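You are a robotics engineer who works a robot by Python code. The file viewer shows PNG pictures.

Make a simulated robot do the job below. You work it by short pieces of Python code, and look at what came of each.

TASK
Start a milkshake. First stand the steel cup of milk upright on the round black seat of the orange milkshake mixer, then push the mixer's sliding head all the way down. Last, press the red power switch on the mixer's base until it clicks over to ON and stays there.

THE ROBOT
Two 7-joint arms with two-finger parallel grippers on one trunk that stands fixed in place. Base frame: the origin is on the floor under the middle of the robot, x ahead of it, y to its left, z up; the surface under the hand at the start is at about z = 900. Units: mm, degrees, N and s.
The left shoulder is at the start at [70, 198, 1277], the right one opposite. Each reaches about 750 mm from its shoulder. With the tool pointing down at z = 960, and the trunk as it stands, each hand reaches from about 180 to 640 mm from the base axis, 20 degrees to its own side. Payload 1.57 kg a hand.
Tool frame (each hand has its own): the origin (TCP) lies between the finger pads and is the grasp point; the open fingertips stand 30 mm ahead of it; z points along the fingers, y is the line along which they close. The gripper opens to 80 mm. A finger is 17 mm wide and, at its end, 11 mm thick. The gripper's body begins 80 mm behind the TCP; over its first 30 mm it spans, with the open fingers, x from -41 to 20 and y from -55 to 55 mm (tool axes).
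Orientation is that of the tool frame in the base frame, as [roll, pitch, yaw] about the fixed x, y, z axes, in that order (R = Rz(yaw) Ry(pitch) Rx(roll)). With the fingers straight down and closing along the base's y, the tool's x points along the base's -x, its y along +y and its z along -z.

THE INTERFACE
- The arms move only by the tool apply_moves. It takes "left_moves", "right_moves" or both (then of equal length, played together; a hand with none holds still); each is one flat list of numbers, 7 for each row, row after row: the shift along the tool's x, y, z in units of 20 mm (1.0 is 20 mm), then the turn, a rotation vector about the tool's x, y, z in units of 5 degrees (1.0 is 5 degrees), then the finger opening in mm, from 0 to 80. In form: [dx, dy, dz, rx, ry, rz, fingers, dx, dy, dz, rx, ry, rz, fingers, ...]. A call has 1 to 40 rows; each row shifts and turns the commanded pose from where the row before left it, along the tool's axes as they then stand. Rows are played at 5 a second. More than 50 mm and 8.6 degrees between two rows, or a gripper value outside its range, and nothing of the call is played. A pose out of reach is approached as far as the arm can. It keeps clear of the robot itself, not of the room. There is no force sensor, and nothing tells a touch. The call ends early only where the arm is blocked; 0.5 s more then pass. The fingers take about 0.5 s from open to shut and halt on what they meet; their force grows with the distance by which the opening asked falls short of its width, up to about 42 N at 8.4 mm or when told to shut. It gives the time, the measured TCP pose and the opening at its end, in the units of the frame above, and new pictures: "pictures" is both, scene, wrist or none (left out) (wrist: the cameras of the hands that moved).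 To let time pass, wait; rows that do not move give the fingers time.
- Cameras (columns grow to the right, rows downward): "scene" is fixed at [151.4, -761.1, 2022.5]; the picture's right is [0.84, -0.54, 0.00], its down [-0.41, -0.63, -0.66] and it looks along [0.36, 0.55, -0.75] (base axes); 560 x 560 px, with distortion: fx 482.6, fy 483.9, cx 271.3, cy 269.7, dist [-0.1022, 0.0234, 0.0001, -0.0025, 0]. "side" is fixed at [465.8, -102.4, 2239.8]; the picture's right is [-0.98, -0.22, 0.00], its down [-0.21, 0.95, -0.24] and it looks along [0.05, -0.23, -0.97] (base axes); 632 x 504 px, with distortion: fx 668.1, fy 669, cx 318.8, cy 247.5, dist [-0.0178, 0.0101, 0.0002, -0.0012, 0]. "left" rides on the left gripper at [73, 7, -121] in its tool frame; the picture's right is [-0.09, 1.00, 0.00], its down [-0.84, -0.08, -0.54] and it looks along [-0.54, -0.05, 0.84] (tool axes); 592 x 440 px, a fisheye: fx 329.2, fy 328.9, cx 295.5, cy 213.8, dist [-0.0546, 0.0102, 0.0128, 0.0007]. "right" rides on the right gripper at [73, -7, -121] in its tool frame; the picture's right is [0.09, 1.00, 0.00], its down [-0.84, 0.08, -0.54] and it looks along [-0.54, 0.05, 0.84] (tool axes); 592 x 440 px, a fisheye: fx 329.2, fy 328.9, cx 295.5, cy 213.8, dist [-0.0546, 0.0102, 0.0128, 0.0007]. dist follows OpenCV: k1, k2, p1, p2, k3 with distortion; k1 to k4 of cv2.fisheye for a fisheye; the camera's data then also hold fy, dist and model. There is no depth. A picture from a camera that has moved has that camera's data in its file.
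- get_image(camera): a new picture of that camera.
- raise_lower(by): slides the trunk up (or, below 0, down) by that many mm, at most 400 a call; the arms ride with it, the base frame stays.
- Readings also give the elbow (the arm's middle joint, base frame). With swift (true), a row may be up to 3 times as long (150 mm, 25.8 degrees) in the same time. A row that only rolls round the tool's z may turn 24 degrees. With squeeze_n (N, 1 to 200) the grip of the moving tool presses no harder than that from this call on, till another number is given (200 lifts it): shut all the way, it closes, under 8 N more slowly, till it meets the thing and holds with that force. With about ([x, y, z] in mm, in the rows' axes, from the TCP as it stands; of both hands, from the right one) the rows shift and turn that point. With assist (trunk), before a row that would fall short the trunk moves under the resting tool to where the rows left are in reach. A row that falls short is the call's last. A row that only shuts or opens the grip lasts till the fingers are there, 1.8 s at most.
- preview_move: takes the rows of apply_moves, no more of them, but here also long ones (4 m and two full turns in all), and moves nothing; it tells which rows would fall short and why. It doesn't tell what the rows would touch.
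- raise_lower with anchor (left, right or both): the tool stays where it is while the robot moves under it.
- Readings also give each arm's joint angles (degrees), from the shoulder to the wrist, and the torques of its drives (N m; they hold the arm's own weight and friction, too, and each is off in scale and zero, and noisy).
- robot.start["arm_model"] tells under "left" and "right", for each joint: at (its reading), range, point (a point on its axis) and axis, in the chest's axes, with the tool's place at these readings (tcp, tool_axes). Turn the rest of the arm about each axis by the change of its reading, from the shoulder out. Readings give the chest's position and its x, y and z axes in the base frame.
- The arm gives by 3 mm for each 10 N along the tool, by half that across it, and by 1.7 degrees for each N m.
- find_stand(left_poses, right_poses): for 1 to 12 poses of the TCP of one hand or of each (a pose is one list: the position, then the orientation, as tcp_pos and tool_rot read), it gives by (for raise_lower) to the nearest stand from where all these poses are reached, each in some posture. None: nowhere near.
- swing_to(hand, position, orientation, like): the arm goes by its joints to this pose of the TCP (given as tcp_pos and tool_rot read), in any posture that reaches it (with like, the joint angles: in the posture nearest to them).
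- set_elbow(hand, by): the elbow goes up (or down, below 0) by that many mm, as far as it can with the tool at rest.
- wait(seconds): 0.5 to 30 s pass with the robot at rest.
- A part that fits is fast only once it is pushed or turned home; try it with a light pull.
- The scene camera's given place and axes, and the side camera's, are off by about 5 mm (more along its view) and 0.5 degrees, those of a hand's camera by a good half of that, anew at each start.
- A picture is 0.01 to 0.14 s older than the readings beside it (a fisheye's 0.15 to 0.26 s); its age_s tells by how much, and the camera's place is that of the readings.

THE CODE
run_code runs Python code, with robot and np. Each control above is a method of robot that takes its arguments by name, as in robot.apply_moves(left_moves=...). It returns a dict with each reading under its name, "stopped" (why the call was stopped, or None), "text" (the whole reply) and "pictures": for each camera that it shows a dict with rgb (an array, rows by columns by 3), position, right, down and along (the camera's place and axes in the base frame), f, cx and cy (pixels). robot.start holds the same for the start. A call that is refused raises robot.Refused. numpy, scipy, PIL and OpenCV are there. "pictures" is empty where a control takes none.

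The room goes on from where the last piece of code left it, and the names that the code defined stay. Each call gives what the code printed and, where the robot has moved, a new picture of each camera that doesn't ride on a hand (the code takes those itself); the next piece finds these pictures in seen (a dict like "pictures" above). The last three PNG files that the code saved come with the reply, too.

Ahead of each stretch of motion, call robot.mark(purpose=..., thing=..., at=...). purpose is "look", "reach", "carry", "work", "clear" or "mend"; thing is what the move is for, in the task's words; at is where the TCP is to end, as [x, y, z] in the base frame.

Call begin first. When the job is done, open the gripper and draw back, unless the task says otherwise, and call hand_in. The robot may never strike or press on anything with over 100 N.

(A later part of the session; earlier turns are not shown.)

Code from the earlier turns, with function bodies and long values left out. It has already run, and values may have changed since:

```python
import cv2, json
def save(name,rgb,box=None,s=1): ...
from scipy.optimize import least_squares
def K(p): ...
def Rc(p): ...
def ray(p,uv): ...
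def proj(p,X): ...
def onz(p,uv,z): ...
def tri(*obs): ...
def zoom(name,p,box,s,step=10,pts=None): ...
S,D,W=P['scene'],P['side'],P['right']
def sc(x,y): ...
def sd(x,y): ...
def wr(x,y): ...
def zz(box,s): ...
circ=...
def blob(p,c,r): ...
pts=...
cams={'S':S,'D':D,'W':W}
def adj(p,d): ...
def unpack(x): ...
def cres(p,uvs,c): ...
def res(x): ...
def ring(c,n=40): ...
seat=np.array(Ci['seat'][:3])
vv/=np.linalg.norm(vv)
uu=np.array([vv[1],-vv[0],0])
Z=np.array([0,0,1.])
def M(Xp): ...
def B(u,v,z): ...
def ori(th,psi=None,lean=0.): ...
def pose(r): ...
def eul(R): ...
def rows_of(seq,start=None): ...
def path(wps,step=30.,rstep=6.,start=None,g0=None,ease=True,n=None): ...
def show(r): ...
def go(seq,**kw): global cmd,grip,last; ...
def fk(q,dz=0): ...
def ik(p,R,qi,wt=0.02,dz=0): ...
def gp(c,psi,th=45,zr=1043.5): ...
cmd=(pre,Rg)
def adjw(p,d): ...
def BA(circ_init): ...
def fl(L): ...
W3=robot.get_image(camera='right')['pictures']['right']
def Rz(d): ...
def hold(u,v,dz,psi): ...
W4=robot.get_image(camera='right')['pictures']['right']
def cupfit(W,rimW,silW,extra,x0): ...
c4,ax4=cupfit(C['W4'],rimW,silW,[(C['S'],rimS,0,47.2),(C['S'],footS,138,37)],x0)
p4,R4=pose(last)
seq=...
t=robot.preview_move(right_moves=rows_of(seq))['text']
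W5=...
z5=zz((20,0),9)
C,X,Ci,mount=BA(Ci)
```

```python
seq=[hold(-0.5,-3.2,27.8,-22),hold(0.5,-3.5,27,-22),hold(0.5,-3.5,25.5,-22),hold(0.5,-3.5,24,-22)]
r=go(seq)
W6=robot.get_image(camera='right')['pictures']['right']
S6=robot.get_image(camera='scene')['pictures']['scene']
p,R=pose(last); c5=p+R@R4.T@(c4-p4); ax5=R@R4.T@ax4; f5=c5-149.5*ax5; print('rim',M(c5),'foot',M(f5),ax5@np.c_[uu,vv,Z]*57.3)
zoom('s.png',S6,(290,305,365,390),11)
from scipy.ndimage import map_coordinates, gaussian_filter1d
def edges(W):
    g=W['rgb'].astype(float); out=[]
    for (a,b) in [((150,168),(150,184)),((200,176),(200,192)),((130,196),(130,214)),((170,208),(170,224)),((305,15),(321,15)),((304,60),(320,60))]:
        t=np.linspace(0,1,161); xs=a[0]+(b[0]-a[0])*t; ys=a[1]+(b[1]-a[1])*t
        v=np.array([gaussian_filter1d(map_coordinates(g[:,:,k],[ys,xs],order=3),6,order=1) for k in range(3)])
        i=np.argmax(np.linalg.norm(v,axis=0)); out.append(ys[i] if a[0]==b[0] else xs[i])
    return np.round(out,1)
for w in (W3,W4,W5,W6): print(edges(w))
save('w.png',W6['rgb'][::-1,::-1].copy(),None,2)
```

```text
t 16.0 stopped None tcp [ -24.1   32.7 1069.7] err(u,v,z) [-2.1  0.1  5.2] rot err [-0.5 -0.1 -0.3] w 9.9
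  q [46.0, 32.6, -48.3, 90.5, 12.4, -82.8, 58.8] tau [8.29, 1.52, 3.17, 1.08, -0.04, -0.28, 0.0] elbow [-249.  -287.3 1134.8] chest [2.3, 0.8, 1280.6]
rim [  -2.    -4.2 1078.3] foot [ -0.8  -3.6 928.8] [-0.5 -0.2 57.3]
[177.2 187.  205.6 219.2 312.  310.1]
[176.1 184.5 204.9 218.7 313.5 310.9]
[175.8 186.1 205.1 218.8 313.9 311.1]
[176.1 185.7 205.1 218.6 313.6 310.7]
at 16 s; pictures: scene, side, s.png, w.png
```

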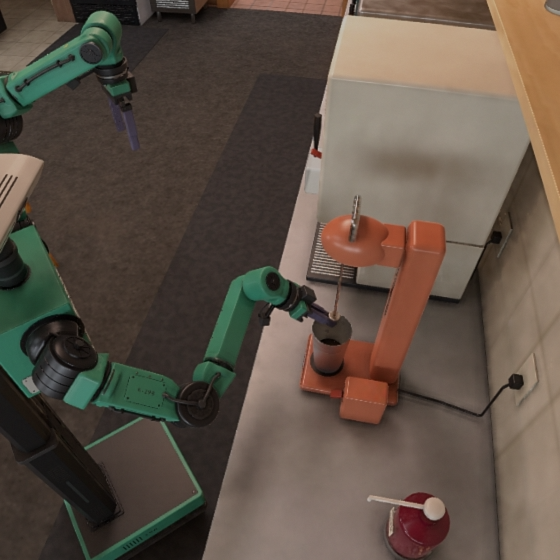

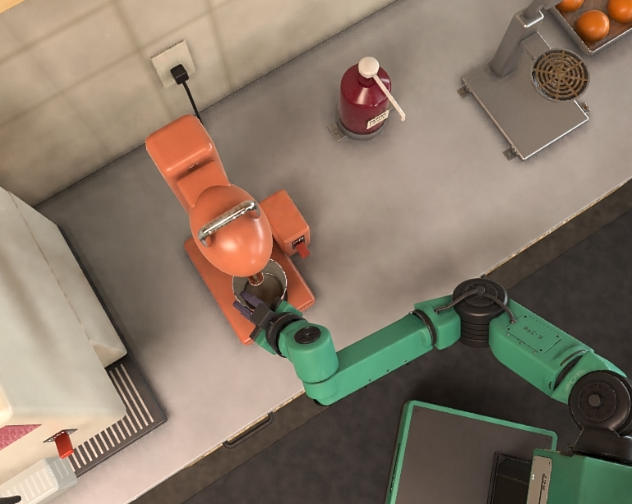

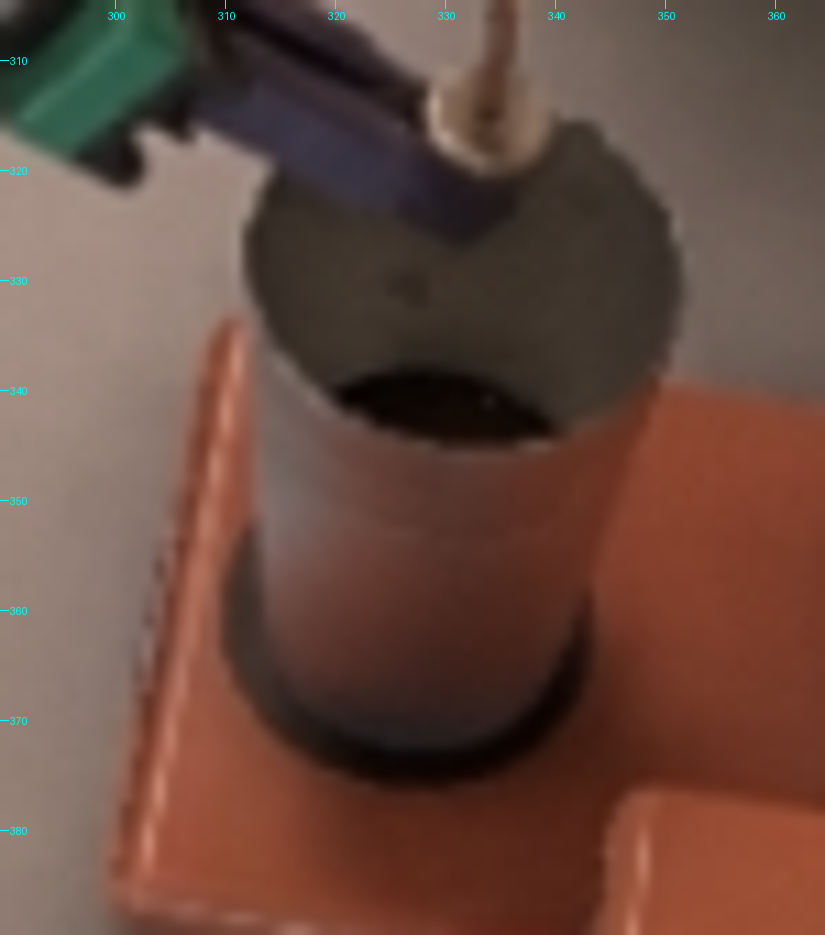

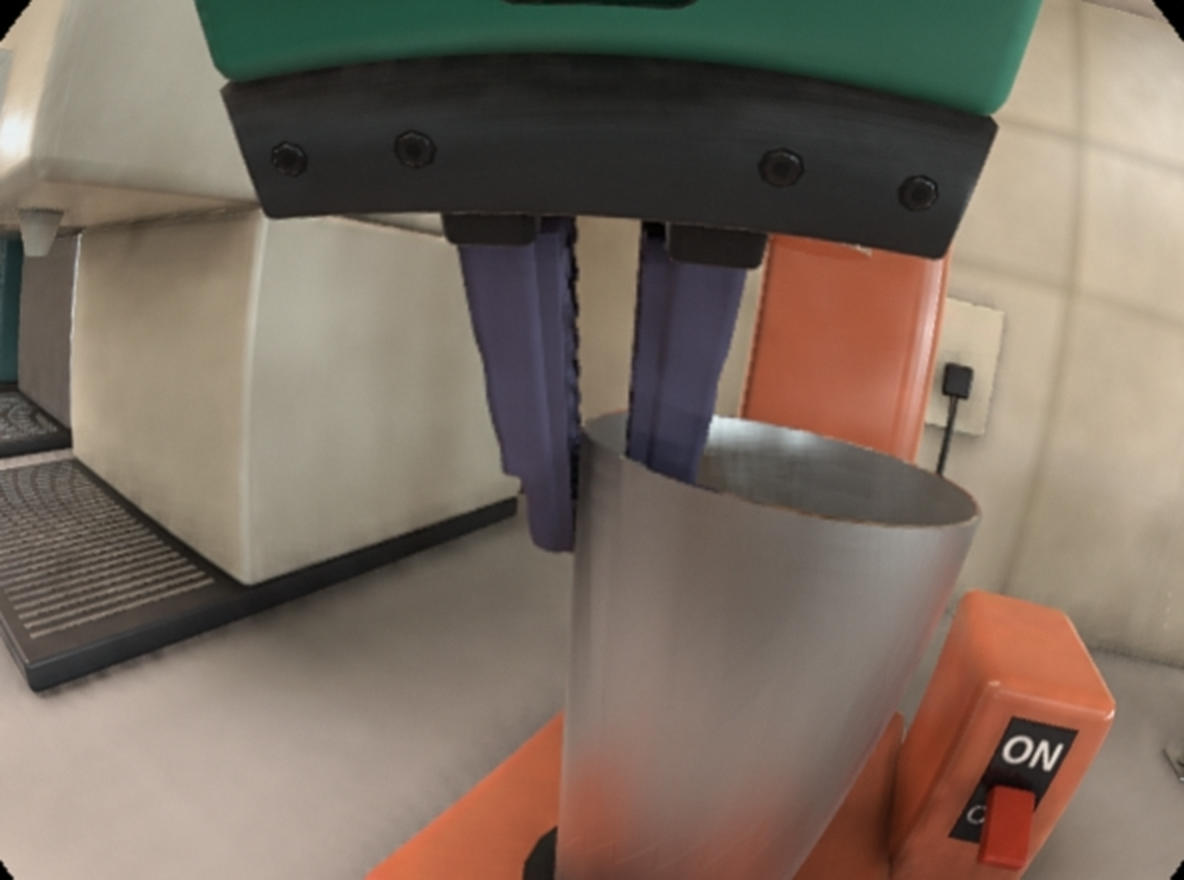

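```python
print('rail end',M(tri((C['W'],wr(508,573)),(C['W1'],wr(1007,502)),(C['W4'],fl([(72,152)])[0]))[0]))
silS=[sc(*p) for p in [(185,200),(195,170),(225,145),(260,135),(320,140),(360,155),(200,240),(235,272),(290,289),(330,285)]]
silD=[sd(*p) for p in [(244,630),(255,690),(290,765),(345,815),(410,829),(480,805),(525,740),(533,690),(515,620),(470,555),(420,516),(262,560)]]
Bm=np.c_[uu,vv,Z]
def fe(x):
    r=[]
    for cam,L in ((C['S'],silS),(C['D'],silD)):
        for uv in L:
            o,d=ray(cam,uv); o2=((o-B(*x[:3]))@Bm)/x[3:]; d2=(d@Bm)/x[3:]; d2/=np.linalg.norm(d2)
            r.append((np.linalg.norm(o2-(o2@d2)*d2)-1)*50)
    return r
s=least_squares(fe,[5,-3,1370,60,50,50]); print('head',s.x,np.std(s.fun))
print('carriage top back corner',M(tri((C['S'],sc(432,226)),(C['D'],sd(333,425)))[0]),'column top',M(tri((C['S'],sc(447,236)),(C['D'],sd(318,368)))[0]))
zoom('a.png',S,(310,185,400,275),10,pts=proj(C['S'],[X['ha'],X['hb']]))
zoom('b.png',D,(180,175,280,285),9,pts=proj(C['D'],[X['ha'],X['hb']]))
p0,R0=cmd
Rh=ori(80,-25); ah=Rh[:,2]
bar=(X['ha']+X['hb'])/2
top=bar-ah*8+Z*30
up=[(p0-R0[:,2]*65,R0,32),(B(-125,-12,1230),ori(58,-23),15),(B(-128,-40,1390),ori(73,-25),0),(B(-85,-36,1476),Rh,0),(top,Rh,0)]
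sq=path(up,step=38,g0=32); print(len(sq),robot.preview_move(right_moves=rows_of(sq+[(top-Z*230,Rh,0)]))['text'])
```

```text
rail end [ 108.    -3.  1160.1]
head [  18.1   -2.5 1374.    65.7   51.3   45.3] 0.945674661481919
carriage top back corner [ 101.6  -30.8 1405.7] column top [ 115.9  -38.2 1410.3]
17 every row is in reach
at 16 s; pictures: scene, side, a.png, b.png
```

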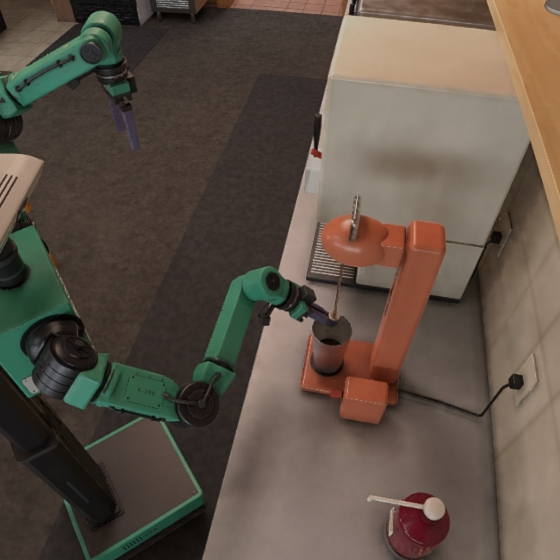

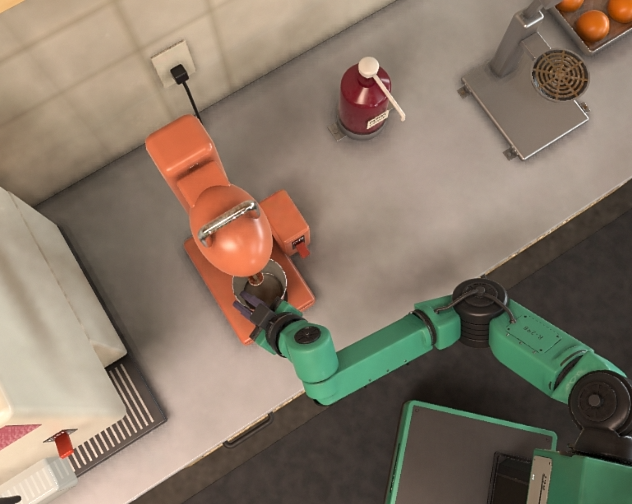

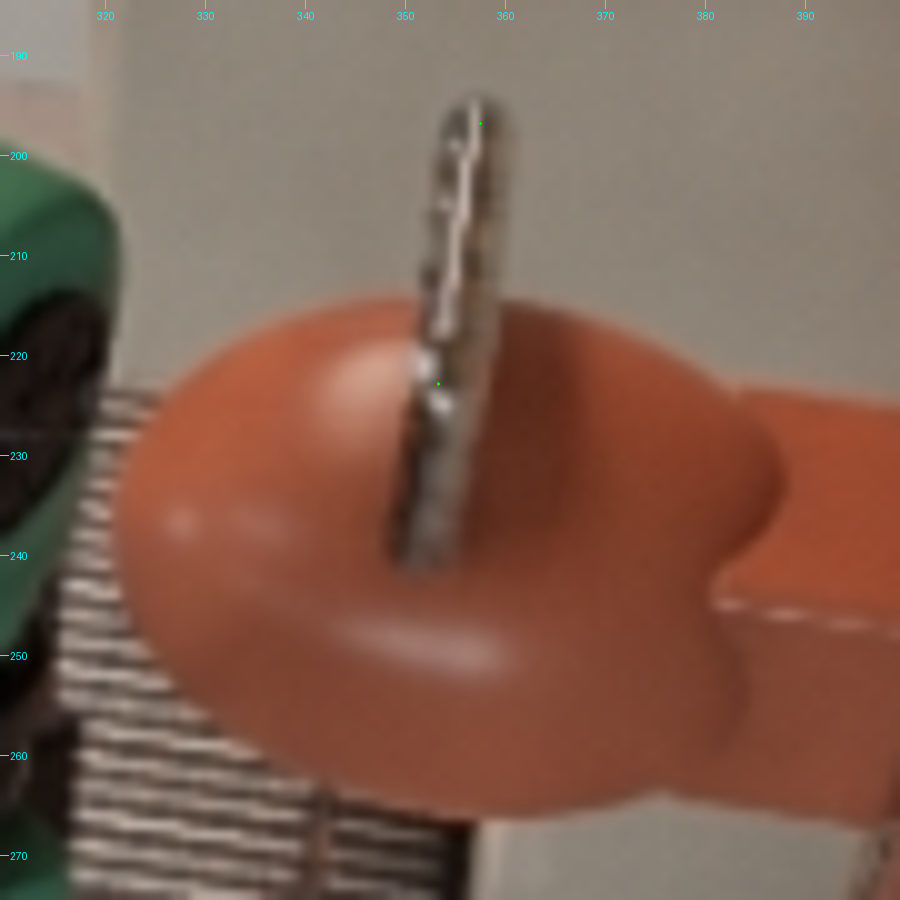

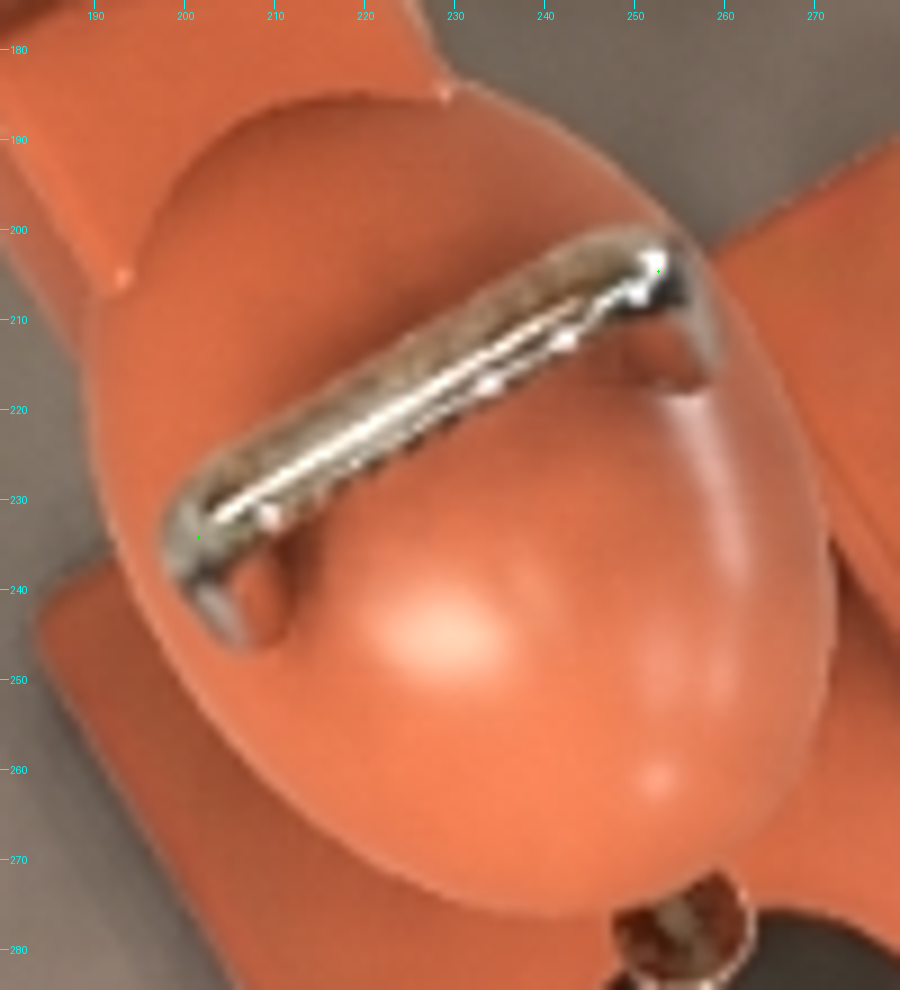

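```python
pr=p0+Z*3
back=pr-R0[:,2]*70
robot.mark(purpose='clear',thing='steel cup of milk',at=back.round(1).tolist())
r=go([(pr,R0,20),(pr,R0,32),(pr,R0,32),(pr-R0[:,2]*10,R0,32),(pr-R0[:,2]*35,R0,32),(back,R0,32)])
W7=robot.get_image(camera='right')['pictures']['right']
top=bar-ah*6; top[2]=1480
up=[(B(-122,-12,1235),ori(58,-23),12),(B(-122,-40,1395),ori(73,-25),0),(B(-78,-33,1482),Rh,0),(B(-25,-14,1490),Rh,0),(top,Rh,0)]
sq=path(up,step=38); t=robot.preview_move(right_moves=rows_of(sq))['text']; print(t)
save('w7.png',W7['rgb'][::-1,::-1].copy(),None,1.5)
if 'every row' in t and r['stopped'] is None:
    robot.mark(purpose='reach',thing="mixer's sliding head",at=top.round(1).tolist())
    r=go(sq)
    W8=robot.get_image(camera='right')['pictures']['right']
    save('w8.png',W8['rgb'][::-1,::-1].copy(),None,2)
```

```text
t 17.9 stopped None tcp [ -71.2   13.9 1115. ] err(u,v,z) [-2.3 -2.3 -1.9] rot err [ 0.   0.3 -0. ] w 31.9
  q [44.1, 34.8, -44.9, 106.6, 13.2, -95.9, 59.9] tau [12.66, 0.65, 5.12, 2.88, -0.86, 0.13, -0.11] elbow [-248.1 -297.9 1133.1] chest [2.5, 0.4, 1279.5]
every row is in reach
t 21.3 stopped None tcp [   4.3   -6.7 1479.4] err(u,v,z) [ 1.6 -0.9 -0.6] rot err [-0.1  0.2 -0.3] w 0.0
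  q [86.0, 34.2, -44.9, 89.6, 11.1, -87.8, 45.9] tau [12.99, 0.31, 4.81, 1.33, -0.76, 0.65, -0.04] elbow [-211.2 -259.4 1283.1] chest [3.4, 0.5, 1282.1]
at 21 s; pictures: scene, side, w7.png, w8.png
```

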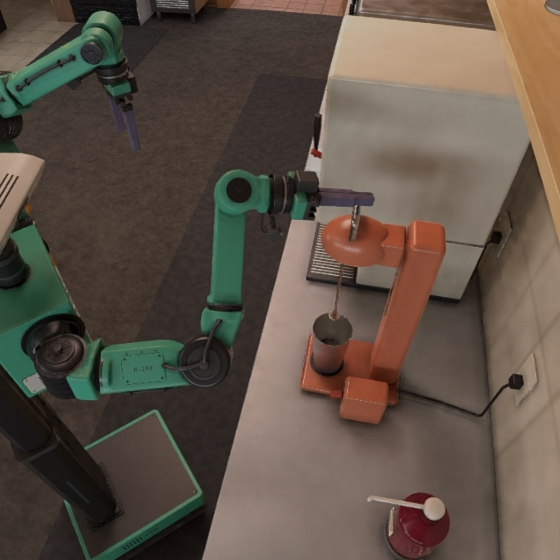

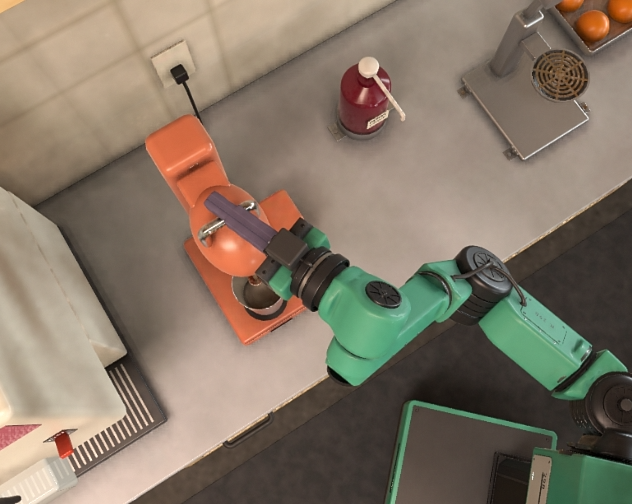

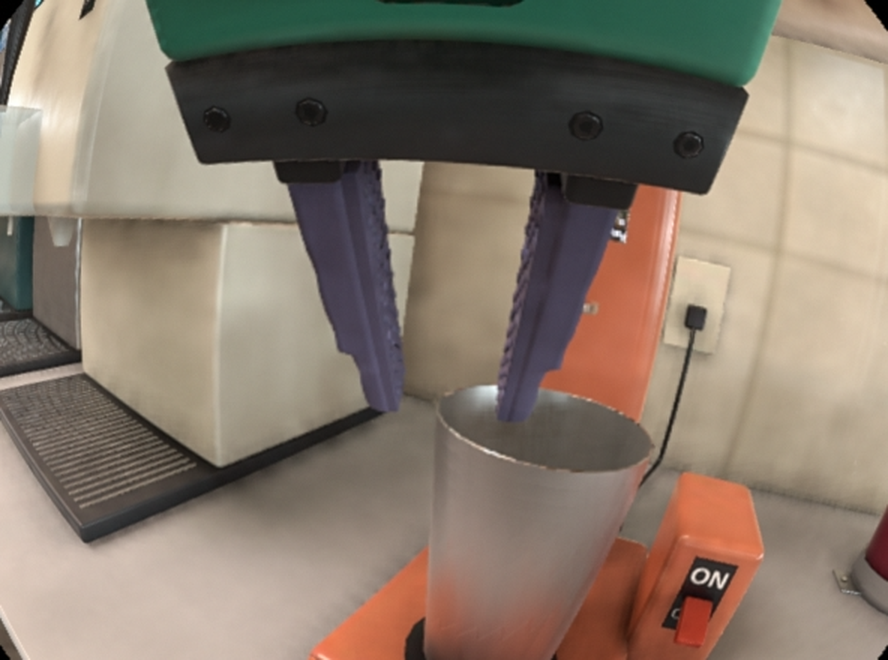

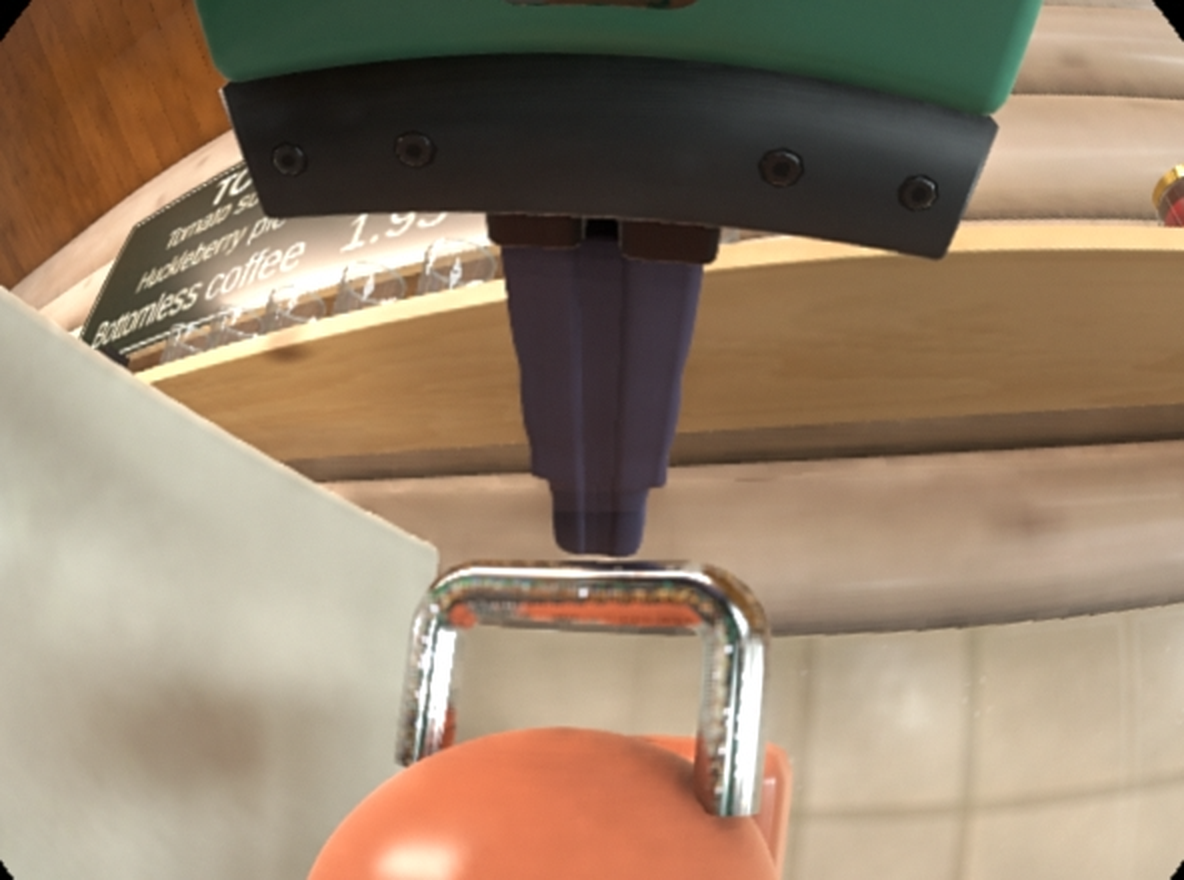

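```python
W8c=adjw(W8,mount)
o,d=ray(W8c,fl([(590,596)])[0]); s=(8.2-(o-seat)@uu)/(d@uu); print('bar',M(o+s*d))
def atz(z): return (np.r_[top[:2],z],Rh,0)
robot.mark(purpose='work',thing="mixer's sliding head",at=[float(top[0]),float(top[1]),1290.])
zs=[1474,1467,1461,1455,1447,1437,1425,1412,1399,1386,1373,1360,1348,1338,1330]
r=go([atz(z) for z in zs])
W9=robot.get_image(camera='right')['pictures']['right']
save('w.png',W9['rgb'][::-1,::-1].copy(),None,2)
o,d=ray(adjw(W9,mount),fl([(590,596)])[0])
```

```text
bar [   8.2   -5.4 1452.5]
t 24.7 stopped None tcp [   2.1   -6.6 1329.8] err(u,v,z) [-0.6 -0.8 -0.2] rot err [ 0.1 -0.1 -0.3] w 0.0
  q [60.9, 46.5, -47.2, 106.5, 1.1, -80.5, 62.9] tau [9.81, 1.04, 4.37, 1.3, 0.02, 0.27, -0.08] elbow [-215.9 -320.5 1199.5] chest [1.6, -1.2, 1279.5]
at 25 s; pictures: scene, side, w.png
```

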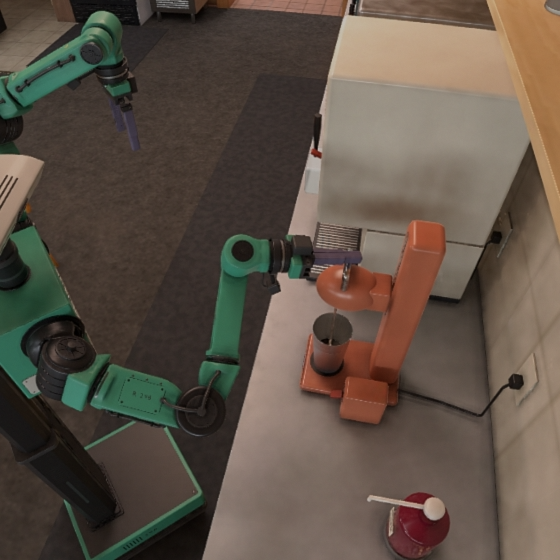

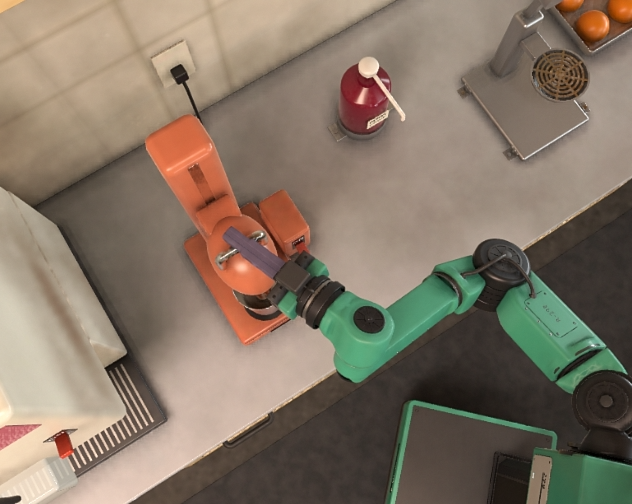

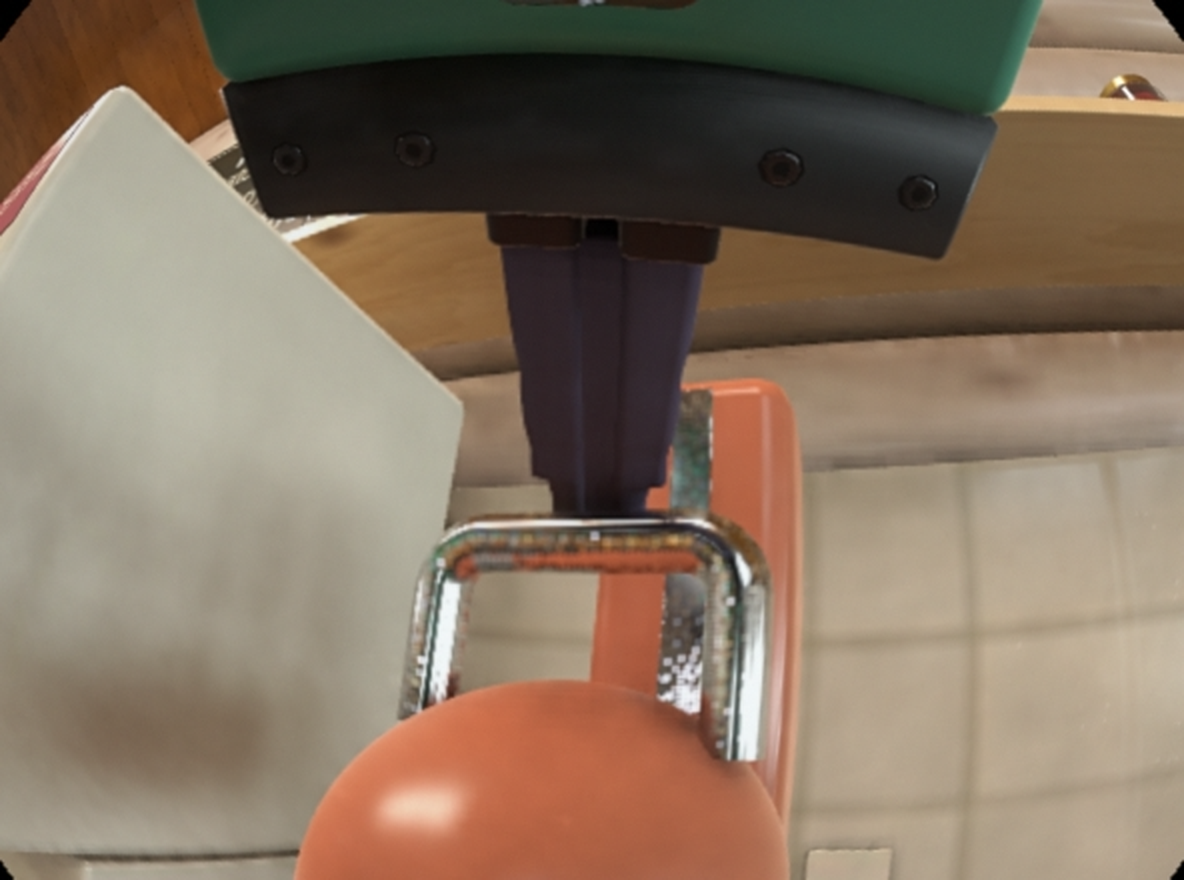

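```python
z=1330.
for i in range(8):
    r=go([atz(z-3.5),atz(z-7)]); z-=7
    lag=pose(r)[0][2]-z
    if r['stopped'] or lag>2.5: break
W10=robot.get_image(camera='right')['pictures']['right']
save('w.png',W10['rgb'][::-1,::-1].copy(),None,2)
S10=robot.get_image(camera='scene')['pictures']['scene']
zoom('s.png',S10,(290,210,450,400),6,step=20)
```

```text
t 25.6 stopped None tcp [   2.6   -5.6 1325.3] err(u,v,z) [-0.1  0.2  2.3] rot err [ 0.1 -0.1 -0.2] w 0.0
  q [59.9, 46.9, -47.2, 107.0, 0.6, -80.1, 63.6] tau [9.2, 1.68, 4.63, 1.41, -0.1, 0.02, -0.05] elbow [-215.8 -324.1 1197. ] chest [2.0, -0.7, 1279.5]
t 26.4 stopped None tcp [   2.    -5.6 1317.8] err(u,v,z) [-0.7  0.2  1.8] rot err [ 0.1 -0.1 -0.2] w 0.0
  q [58.7, 47.3, -47.3, 107.5, -0.2, -79.8, 64.3] tau [9.66, 1.49, 4.7, 1.56, -0.15, -0.12, -0.07] elbow [-217.7 -326.7 1196.1] chest [2.6, -1.3, 1278.9]
t 27.0 stopped None tcp [   1.6   -7.1 1311.9] err(u,v,z) [-1.1 -1.3  2.9] rot err [ 0.2 -0.1 -0.4] w 0.0
  q [57.8, 47.5, -47.4, 107.5, -0.8, -79.2, 65.0] tau [9.46, 1.59, 4.5, 1.39, -0.16, 0.1, -0.05] elbow [-214.9 -327.3 1192. ] chest [2.3, -0.3, 1279.6]
at 27 s; pictures: scene, side, w.png, s.png
```

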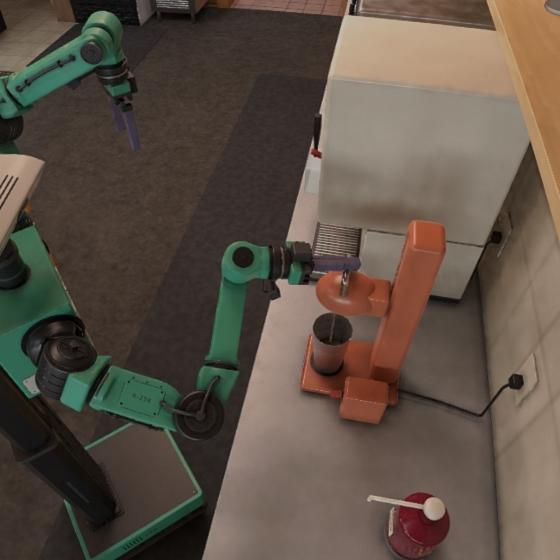

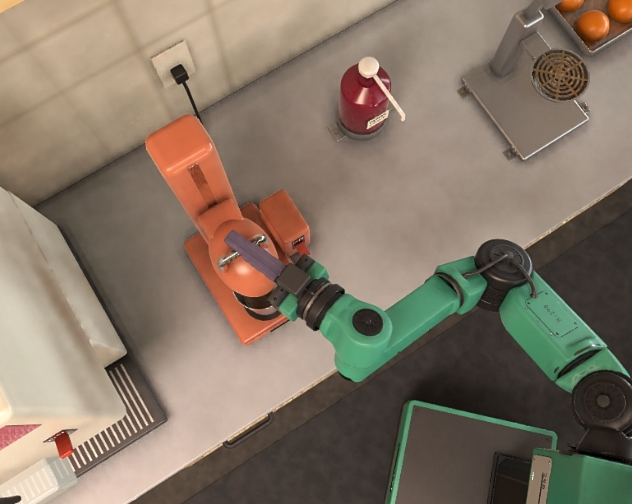

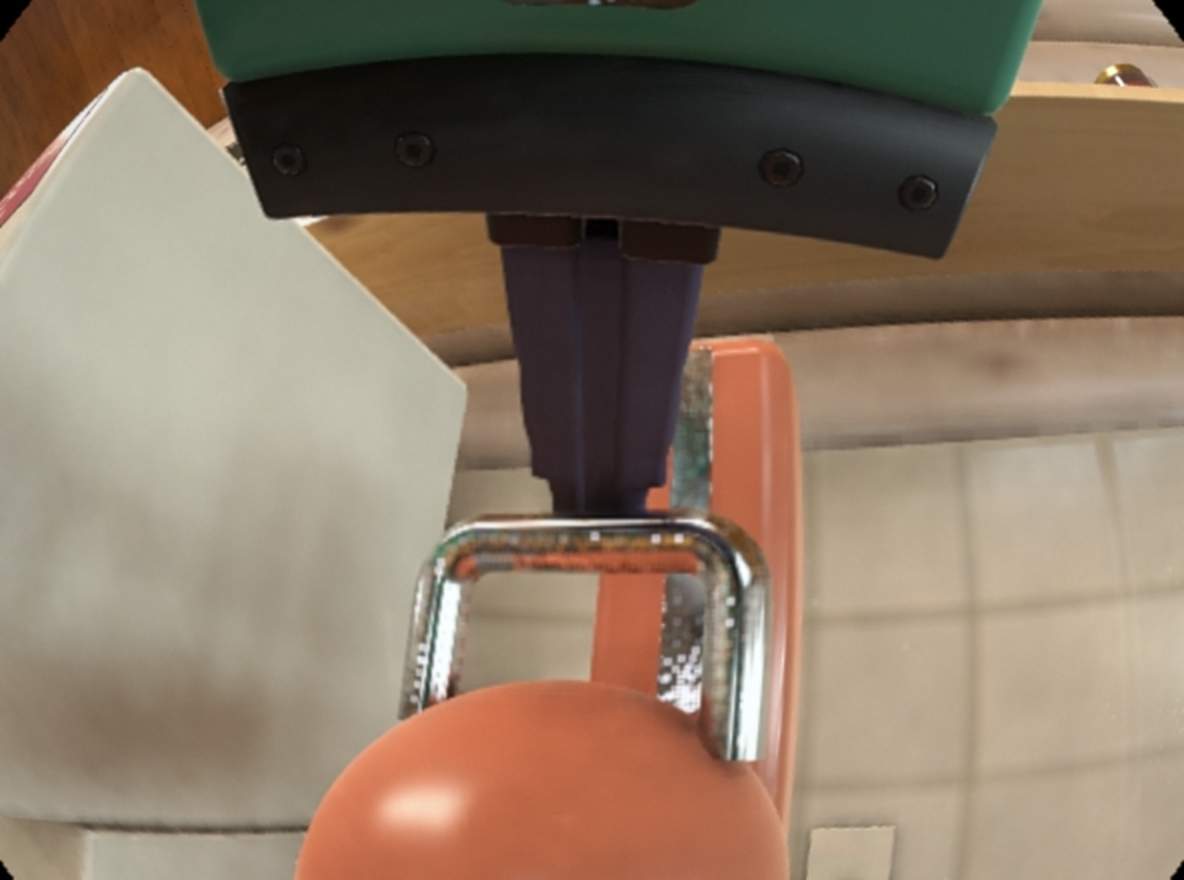

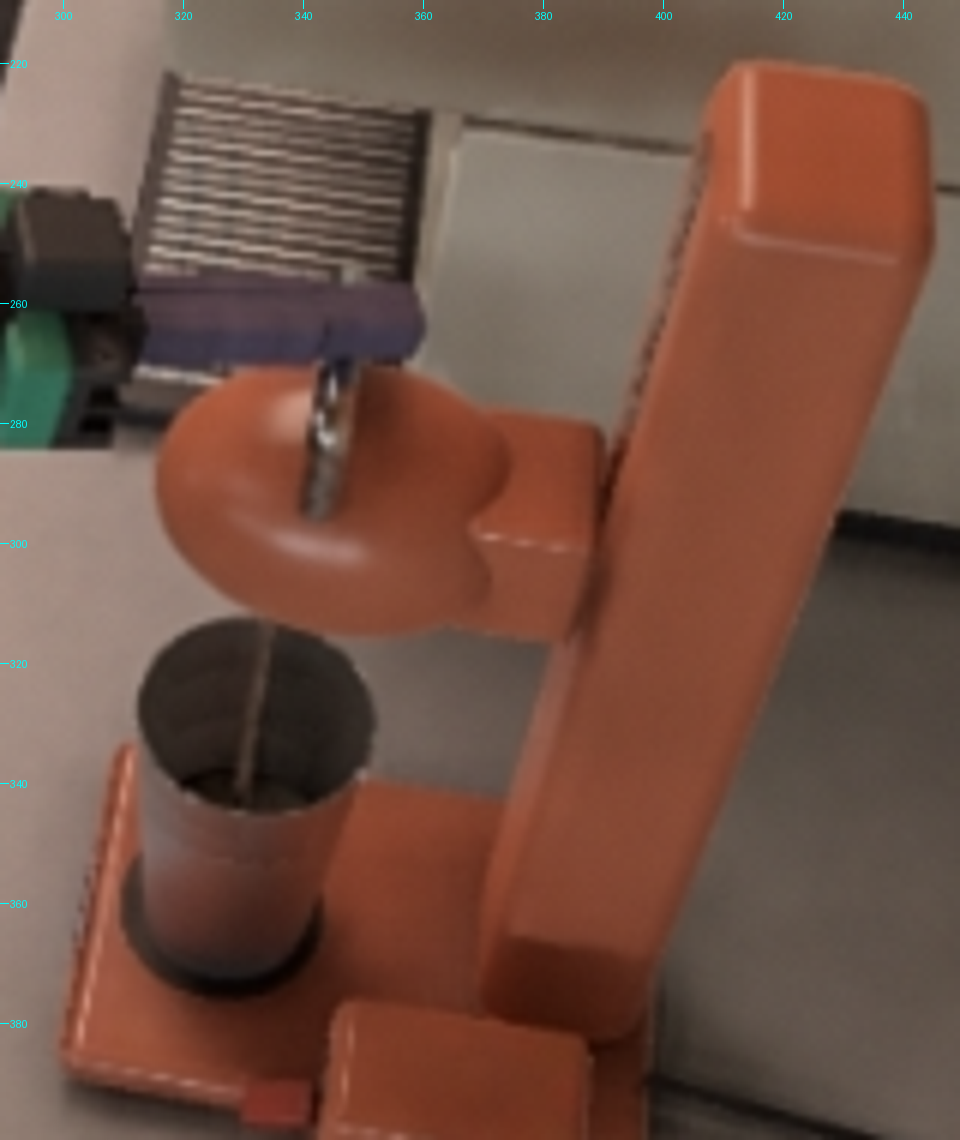

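```python
for i in range(6):
    r=go([atz(z-3.5),atz(z-7)]); z-=7
    lag=pose(r)[0][2]-z
    if r['stopped'] or lag>6 or r['right_joint torques'][0]<4: break
W10=robot.get_image(camera='right')['pictures']['right']
save('w.png',W10['rgb'][::-1,::-1].copy(),None,1.5)
S10=robot.get_image(camera='scene')['pictures']['scene']
zoom('s.png',S10,(290,210,450,400),6,step=20)
```

```text
t 27.8 stopped None tcp [   2.4   -6.3 1305.2] err(u,v,z) [-0.3 -0.5  3.2] rot err [ 0.1 -0.1 -0.3] w 0.0
  q [56.8, 47.6, -47.6, 107.5, -1.7, -78.7, 65.8] tau [9.15, 1.13, 4.09, 1.8, 0.04, 0.39, -0.04] elbow [-218.5 -330.7 1191. ] chest [2.1, -1.5, 1277.7]
t 28.5 stopped None tcp [   2.3   -6.6 1301.6] err(u,v,z) [-0.4 -0.7  6.6] rot err [ 0.4 -0.4 -0.2] w 0.0
  q [55.7, 48.0, -47.5, 107.8, -2.6, -78.1, 66.7] tau [5.71, 0.91, 2.43, 1.36, 0.91, -0.4, -0.05] elbow [-218.1 -334.7 1188.3] chest [3.1, 0.1, 1278.9]
at 28 s; pictures: scene, side, w.png, s.png
```

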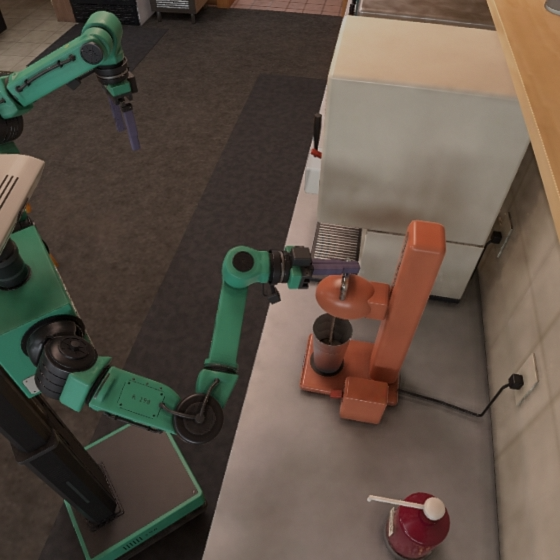

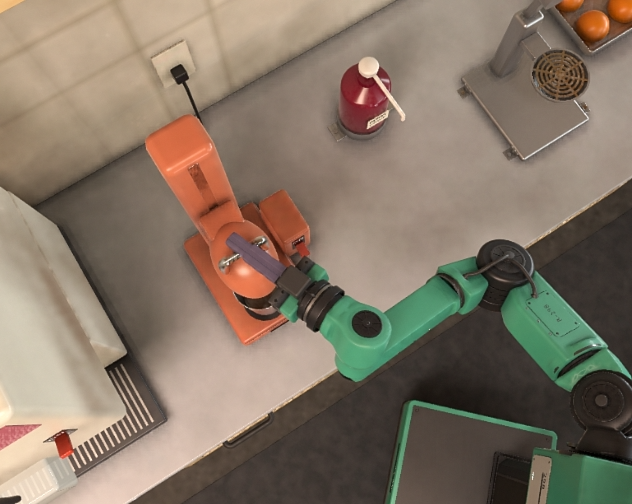

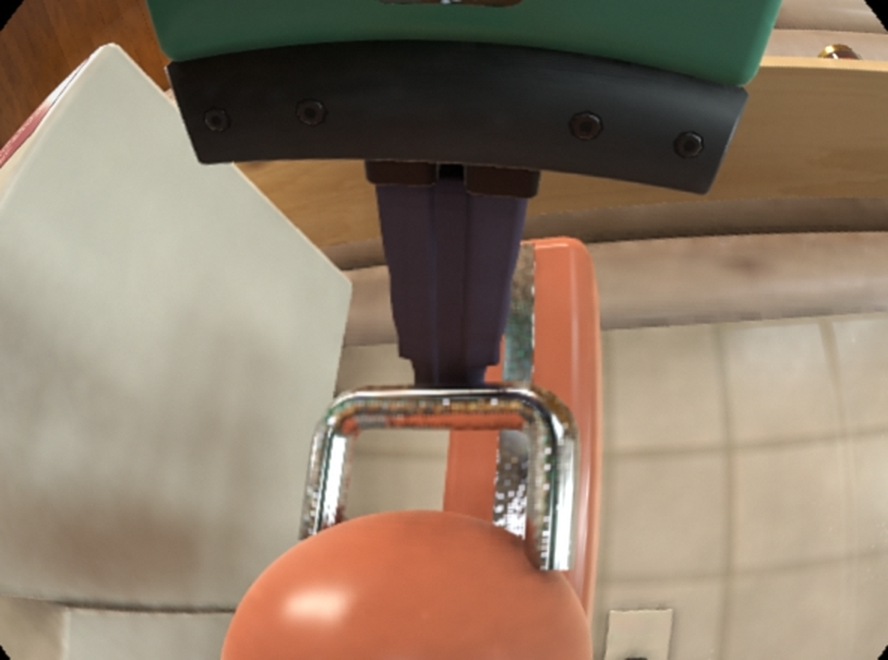

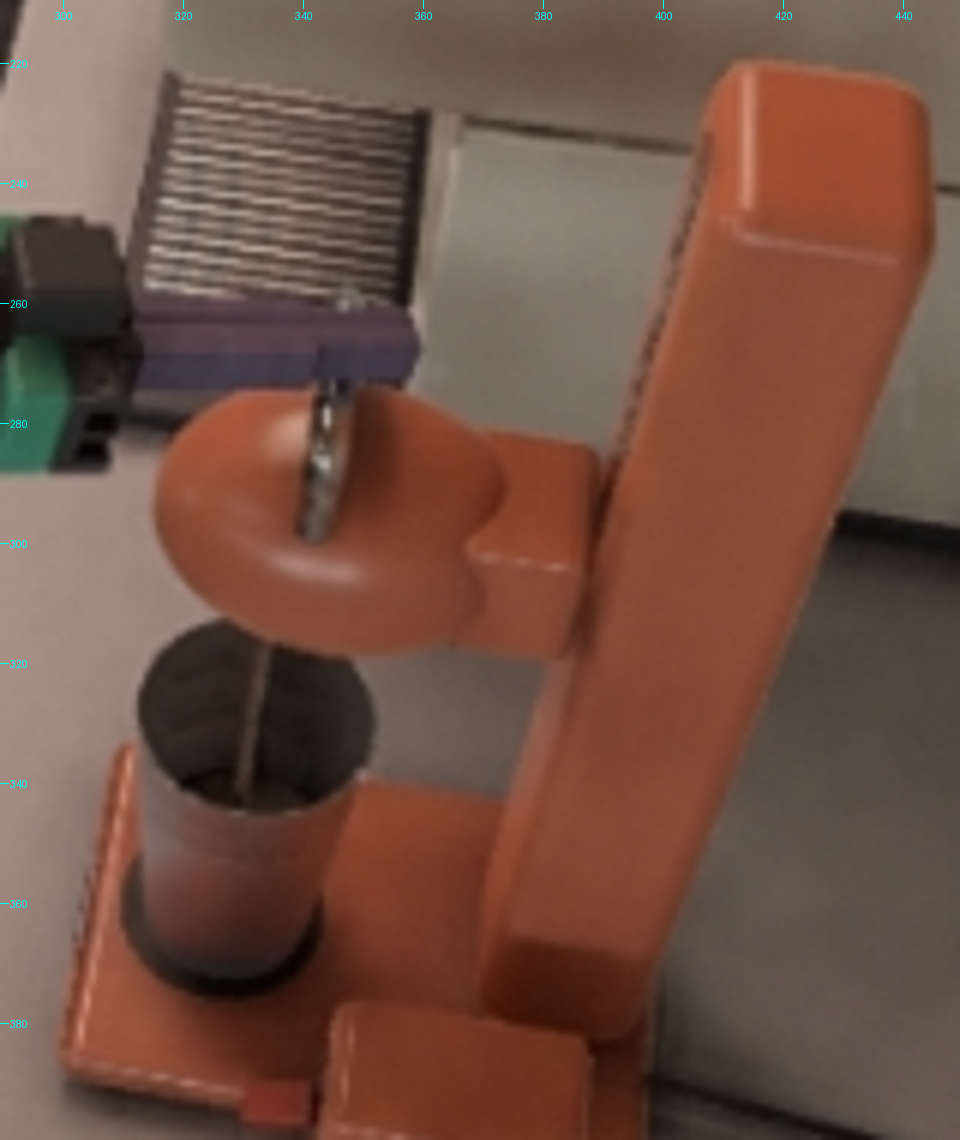

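```python
r=go([atz(z-3.5),atz(z-7)]); z-=7
S11=robot.get_image(camera='scene')['pictures']['scene']
def shift(a,b,box):
    A=cv2.cvtColor(a['rgb'],cv2.COLOR_RGB2GRAY).astype(np.float32)[box[1]:box[3],box[0]:box[2]]; Bq=cv2.cvtColor(b['rgb'],cv2.COLOR_RGB2GRAY).astype(np.float32)[box[1]:box[3],box[0]:box[2]]
    Wm=np.eye(2,3,dtype=np.float32); cv2.findTransformECC(A,Bq,Wm,cv2.MOTION_TRANSLATION,(3,100,1e-6),None,3); return np.array2string(Wm[:,2],precision=2)
print('head shift px',shift(S10,S11,(335,290,384,312)))
zoom('s.png',S11,(290,210,450,400),6,step=20)
```

```text
t 29.2 stopped None tcp [   2.1   -6.6 1301.4] err(u,v,z) [-0.6 -0.8 13.4] rot err [ 0.8 -1.1 -0.2] w 0.0
  q [55.2, 47.9, -47.6, 107.2, -3.8, -77.1, 67.4] tau [-1.86, -0.07, -2.26, -0.2, 3.33, -1.45, -0.09] elbow [-219.9 -331.3 1186.8] chest [-0.8, 0.1, 1279.4]
head shift px [-0.03 -0.04]
at 29 s; pictures: scene, side, s.png
```

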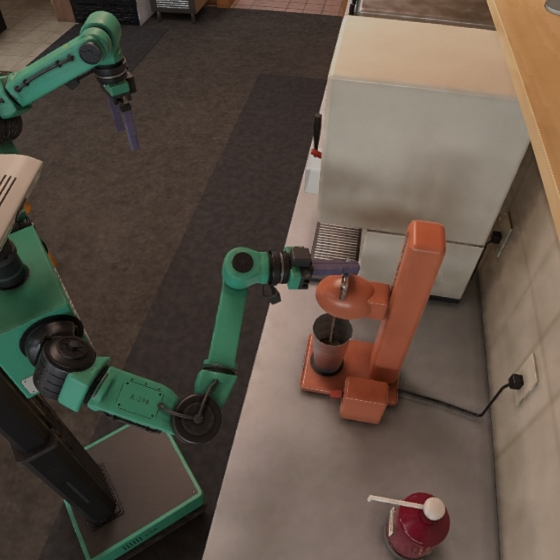

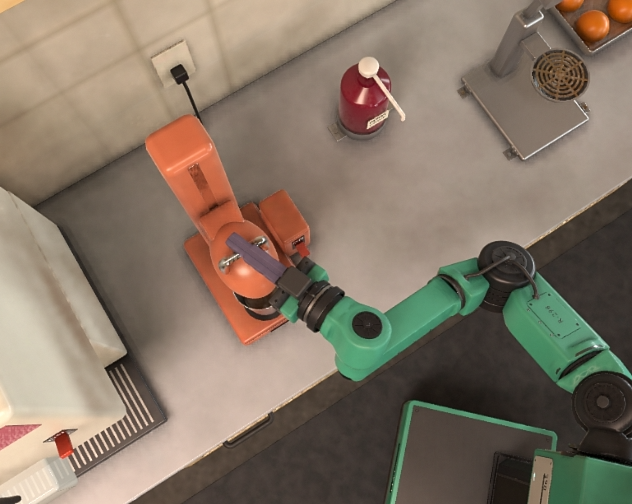

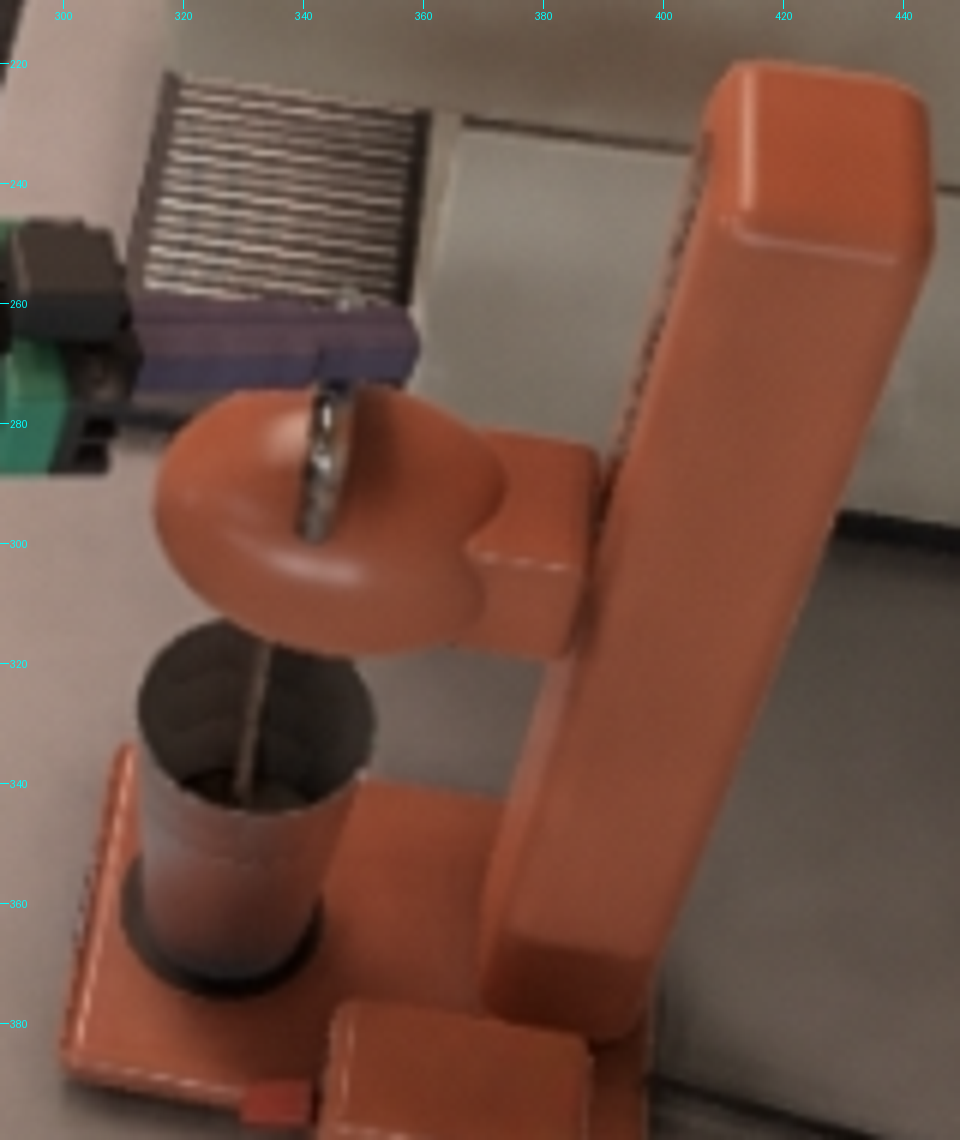

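```python
Rs=ori(60,-41)
def tcp_for(u,z,v=-113.): return B(u,v,z)-Rs@np.array([-8.5,0,19.])
under=tcp_for(26,948.5)
w1=[(atz(1318)[0],Rh,0),(B(-48,-42,1326),ori(78,-27),0)]
sq1=path(w1,step=24,ease=False)
look=tcp_for(-28,1005,-116)
w2=[(B(-84,-105,1255),ori(72,-32),0),(B(-75,-122,1110),ori(64,-38),0),(look,Rs,0)]
sq=path(w1+w2,step=36)
arc=[(26,955),(22,962),(17.5,970),(17,977),(18,982)]
t=robot.preview_move(right_moves=rows_of(sq+[(tcp_for(-8,952),Rs,0),(under,Rs,0)]+[(tcp_for(*a),Rs,0) for a in arc]))['text']; print(t)
for s_ in sq: print(M(s_[0]),end=' ')
print()
if 'every row' in t:
    robot.mark(purpose='clear',thing="mixer's sliding head",at=sq[4][0].round(1).tolist())
    r=go(sq[:5])
    robot.mark(purpose='reach',thing='red power switch',at=under.round(1).tolist())
    if r['stopped'] is None: r=go(sq[5:])
    W12=robot.get_image(camera='right')['pictures']['right']
    save('w.png',W12['rgb'][::-1,::-1].copy(),None,2)
    S12=robot.get_image(camera='scene')['pictures']['scene']
    print('head shift px',shift(S11,S12,(335,290,384,312)))
    zoom('z.png',W12,(235,70,355,200),8,pts=proj(adjw(W12,mount),[X[k] for k in('swA','swB','swC','swD','plA','plB','plC')]))
```

```text
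every row is in reach
[   2.7   -5.8 1303.2] [   1.2   -6.7 1319.7] [ -29.3  -26.5 1325. ] [ -54.2  -49.8 1324.2] [ -70.5  -74.9 1304.7] [ -81.6  -97.  1274.2] [ -83.9 -107.4 1244.7] [ -82.9 -113.4 1213.1] [ -80.9 -118.  1178.5] [ -78.1 -121.  1143. ] [ -74.9 -122.  1108.7] [ -69.2 -121.7 1075.7] [ -60.3 -120.5 1042.9] [ -52.5 -118.8 1018.5] [ -48.6 -117.6 1007.1] 
t 30.8 stopped None tcp [ -69.4  -73.4 1305.7] err(u,v,z) [1.1 1.6 1. ] rot err [0.1 0.  0.1] w 0.0
  q [50.0, 55.7, -41.5, 131.1, 4.0, -98.9, 67.7] tau [9.92, 1.95, 5.22, 0.92, -0.78, 0.21, -0.12] elbow [-224.  -366.1 1187.5] chest [2.8, 0.2, 1279.7]
t 33.2 stopped None tcp [ -46.5 -121.5 1006.3] err(u,v,z) [ 2.1 -3.9 -0.8] rot err [-0.1 -0.   0. ] w 0.0
  q [17.0, 57.7, -50.4, 112.9, -11.9, -81.9, 98.8] tau [7.54, 4.65, 5.83, 3.04, -0.9, -0.04, -0.05] elbow [-269.6 -423.5 1134.4] chest [3.0, 0.2, 1279.4]
head shift px [ 0.08 -0.02]
at 33 s; pictures: scene, side, w.png, z.png
```

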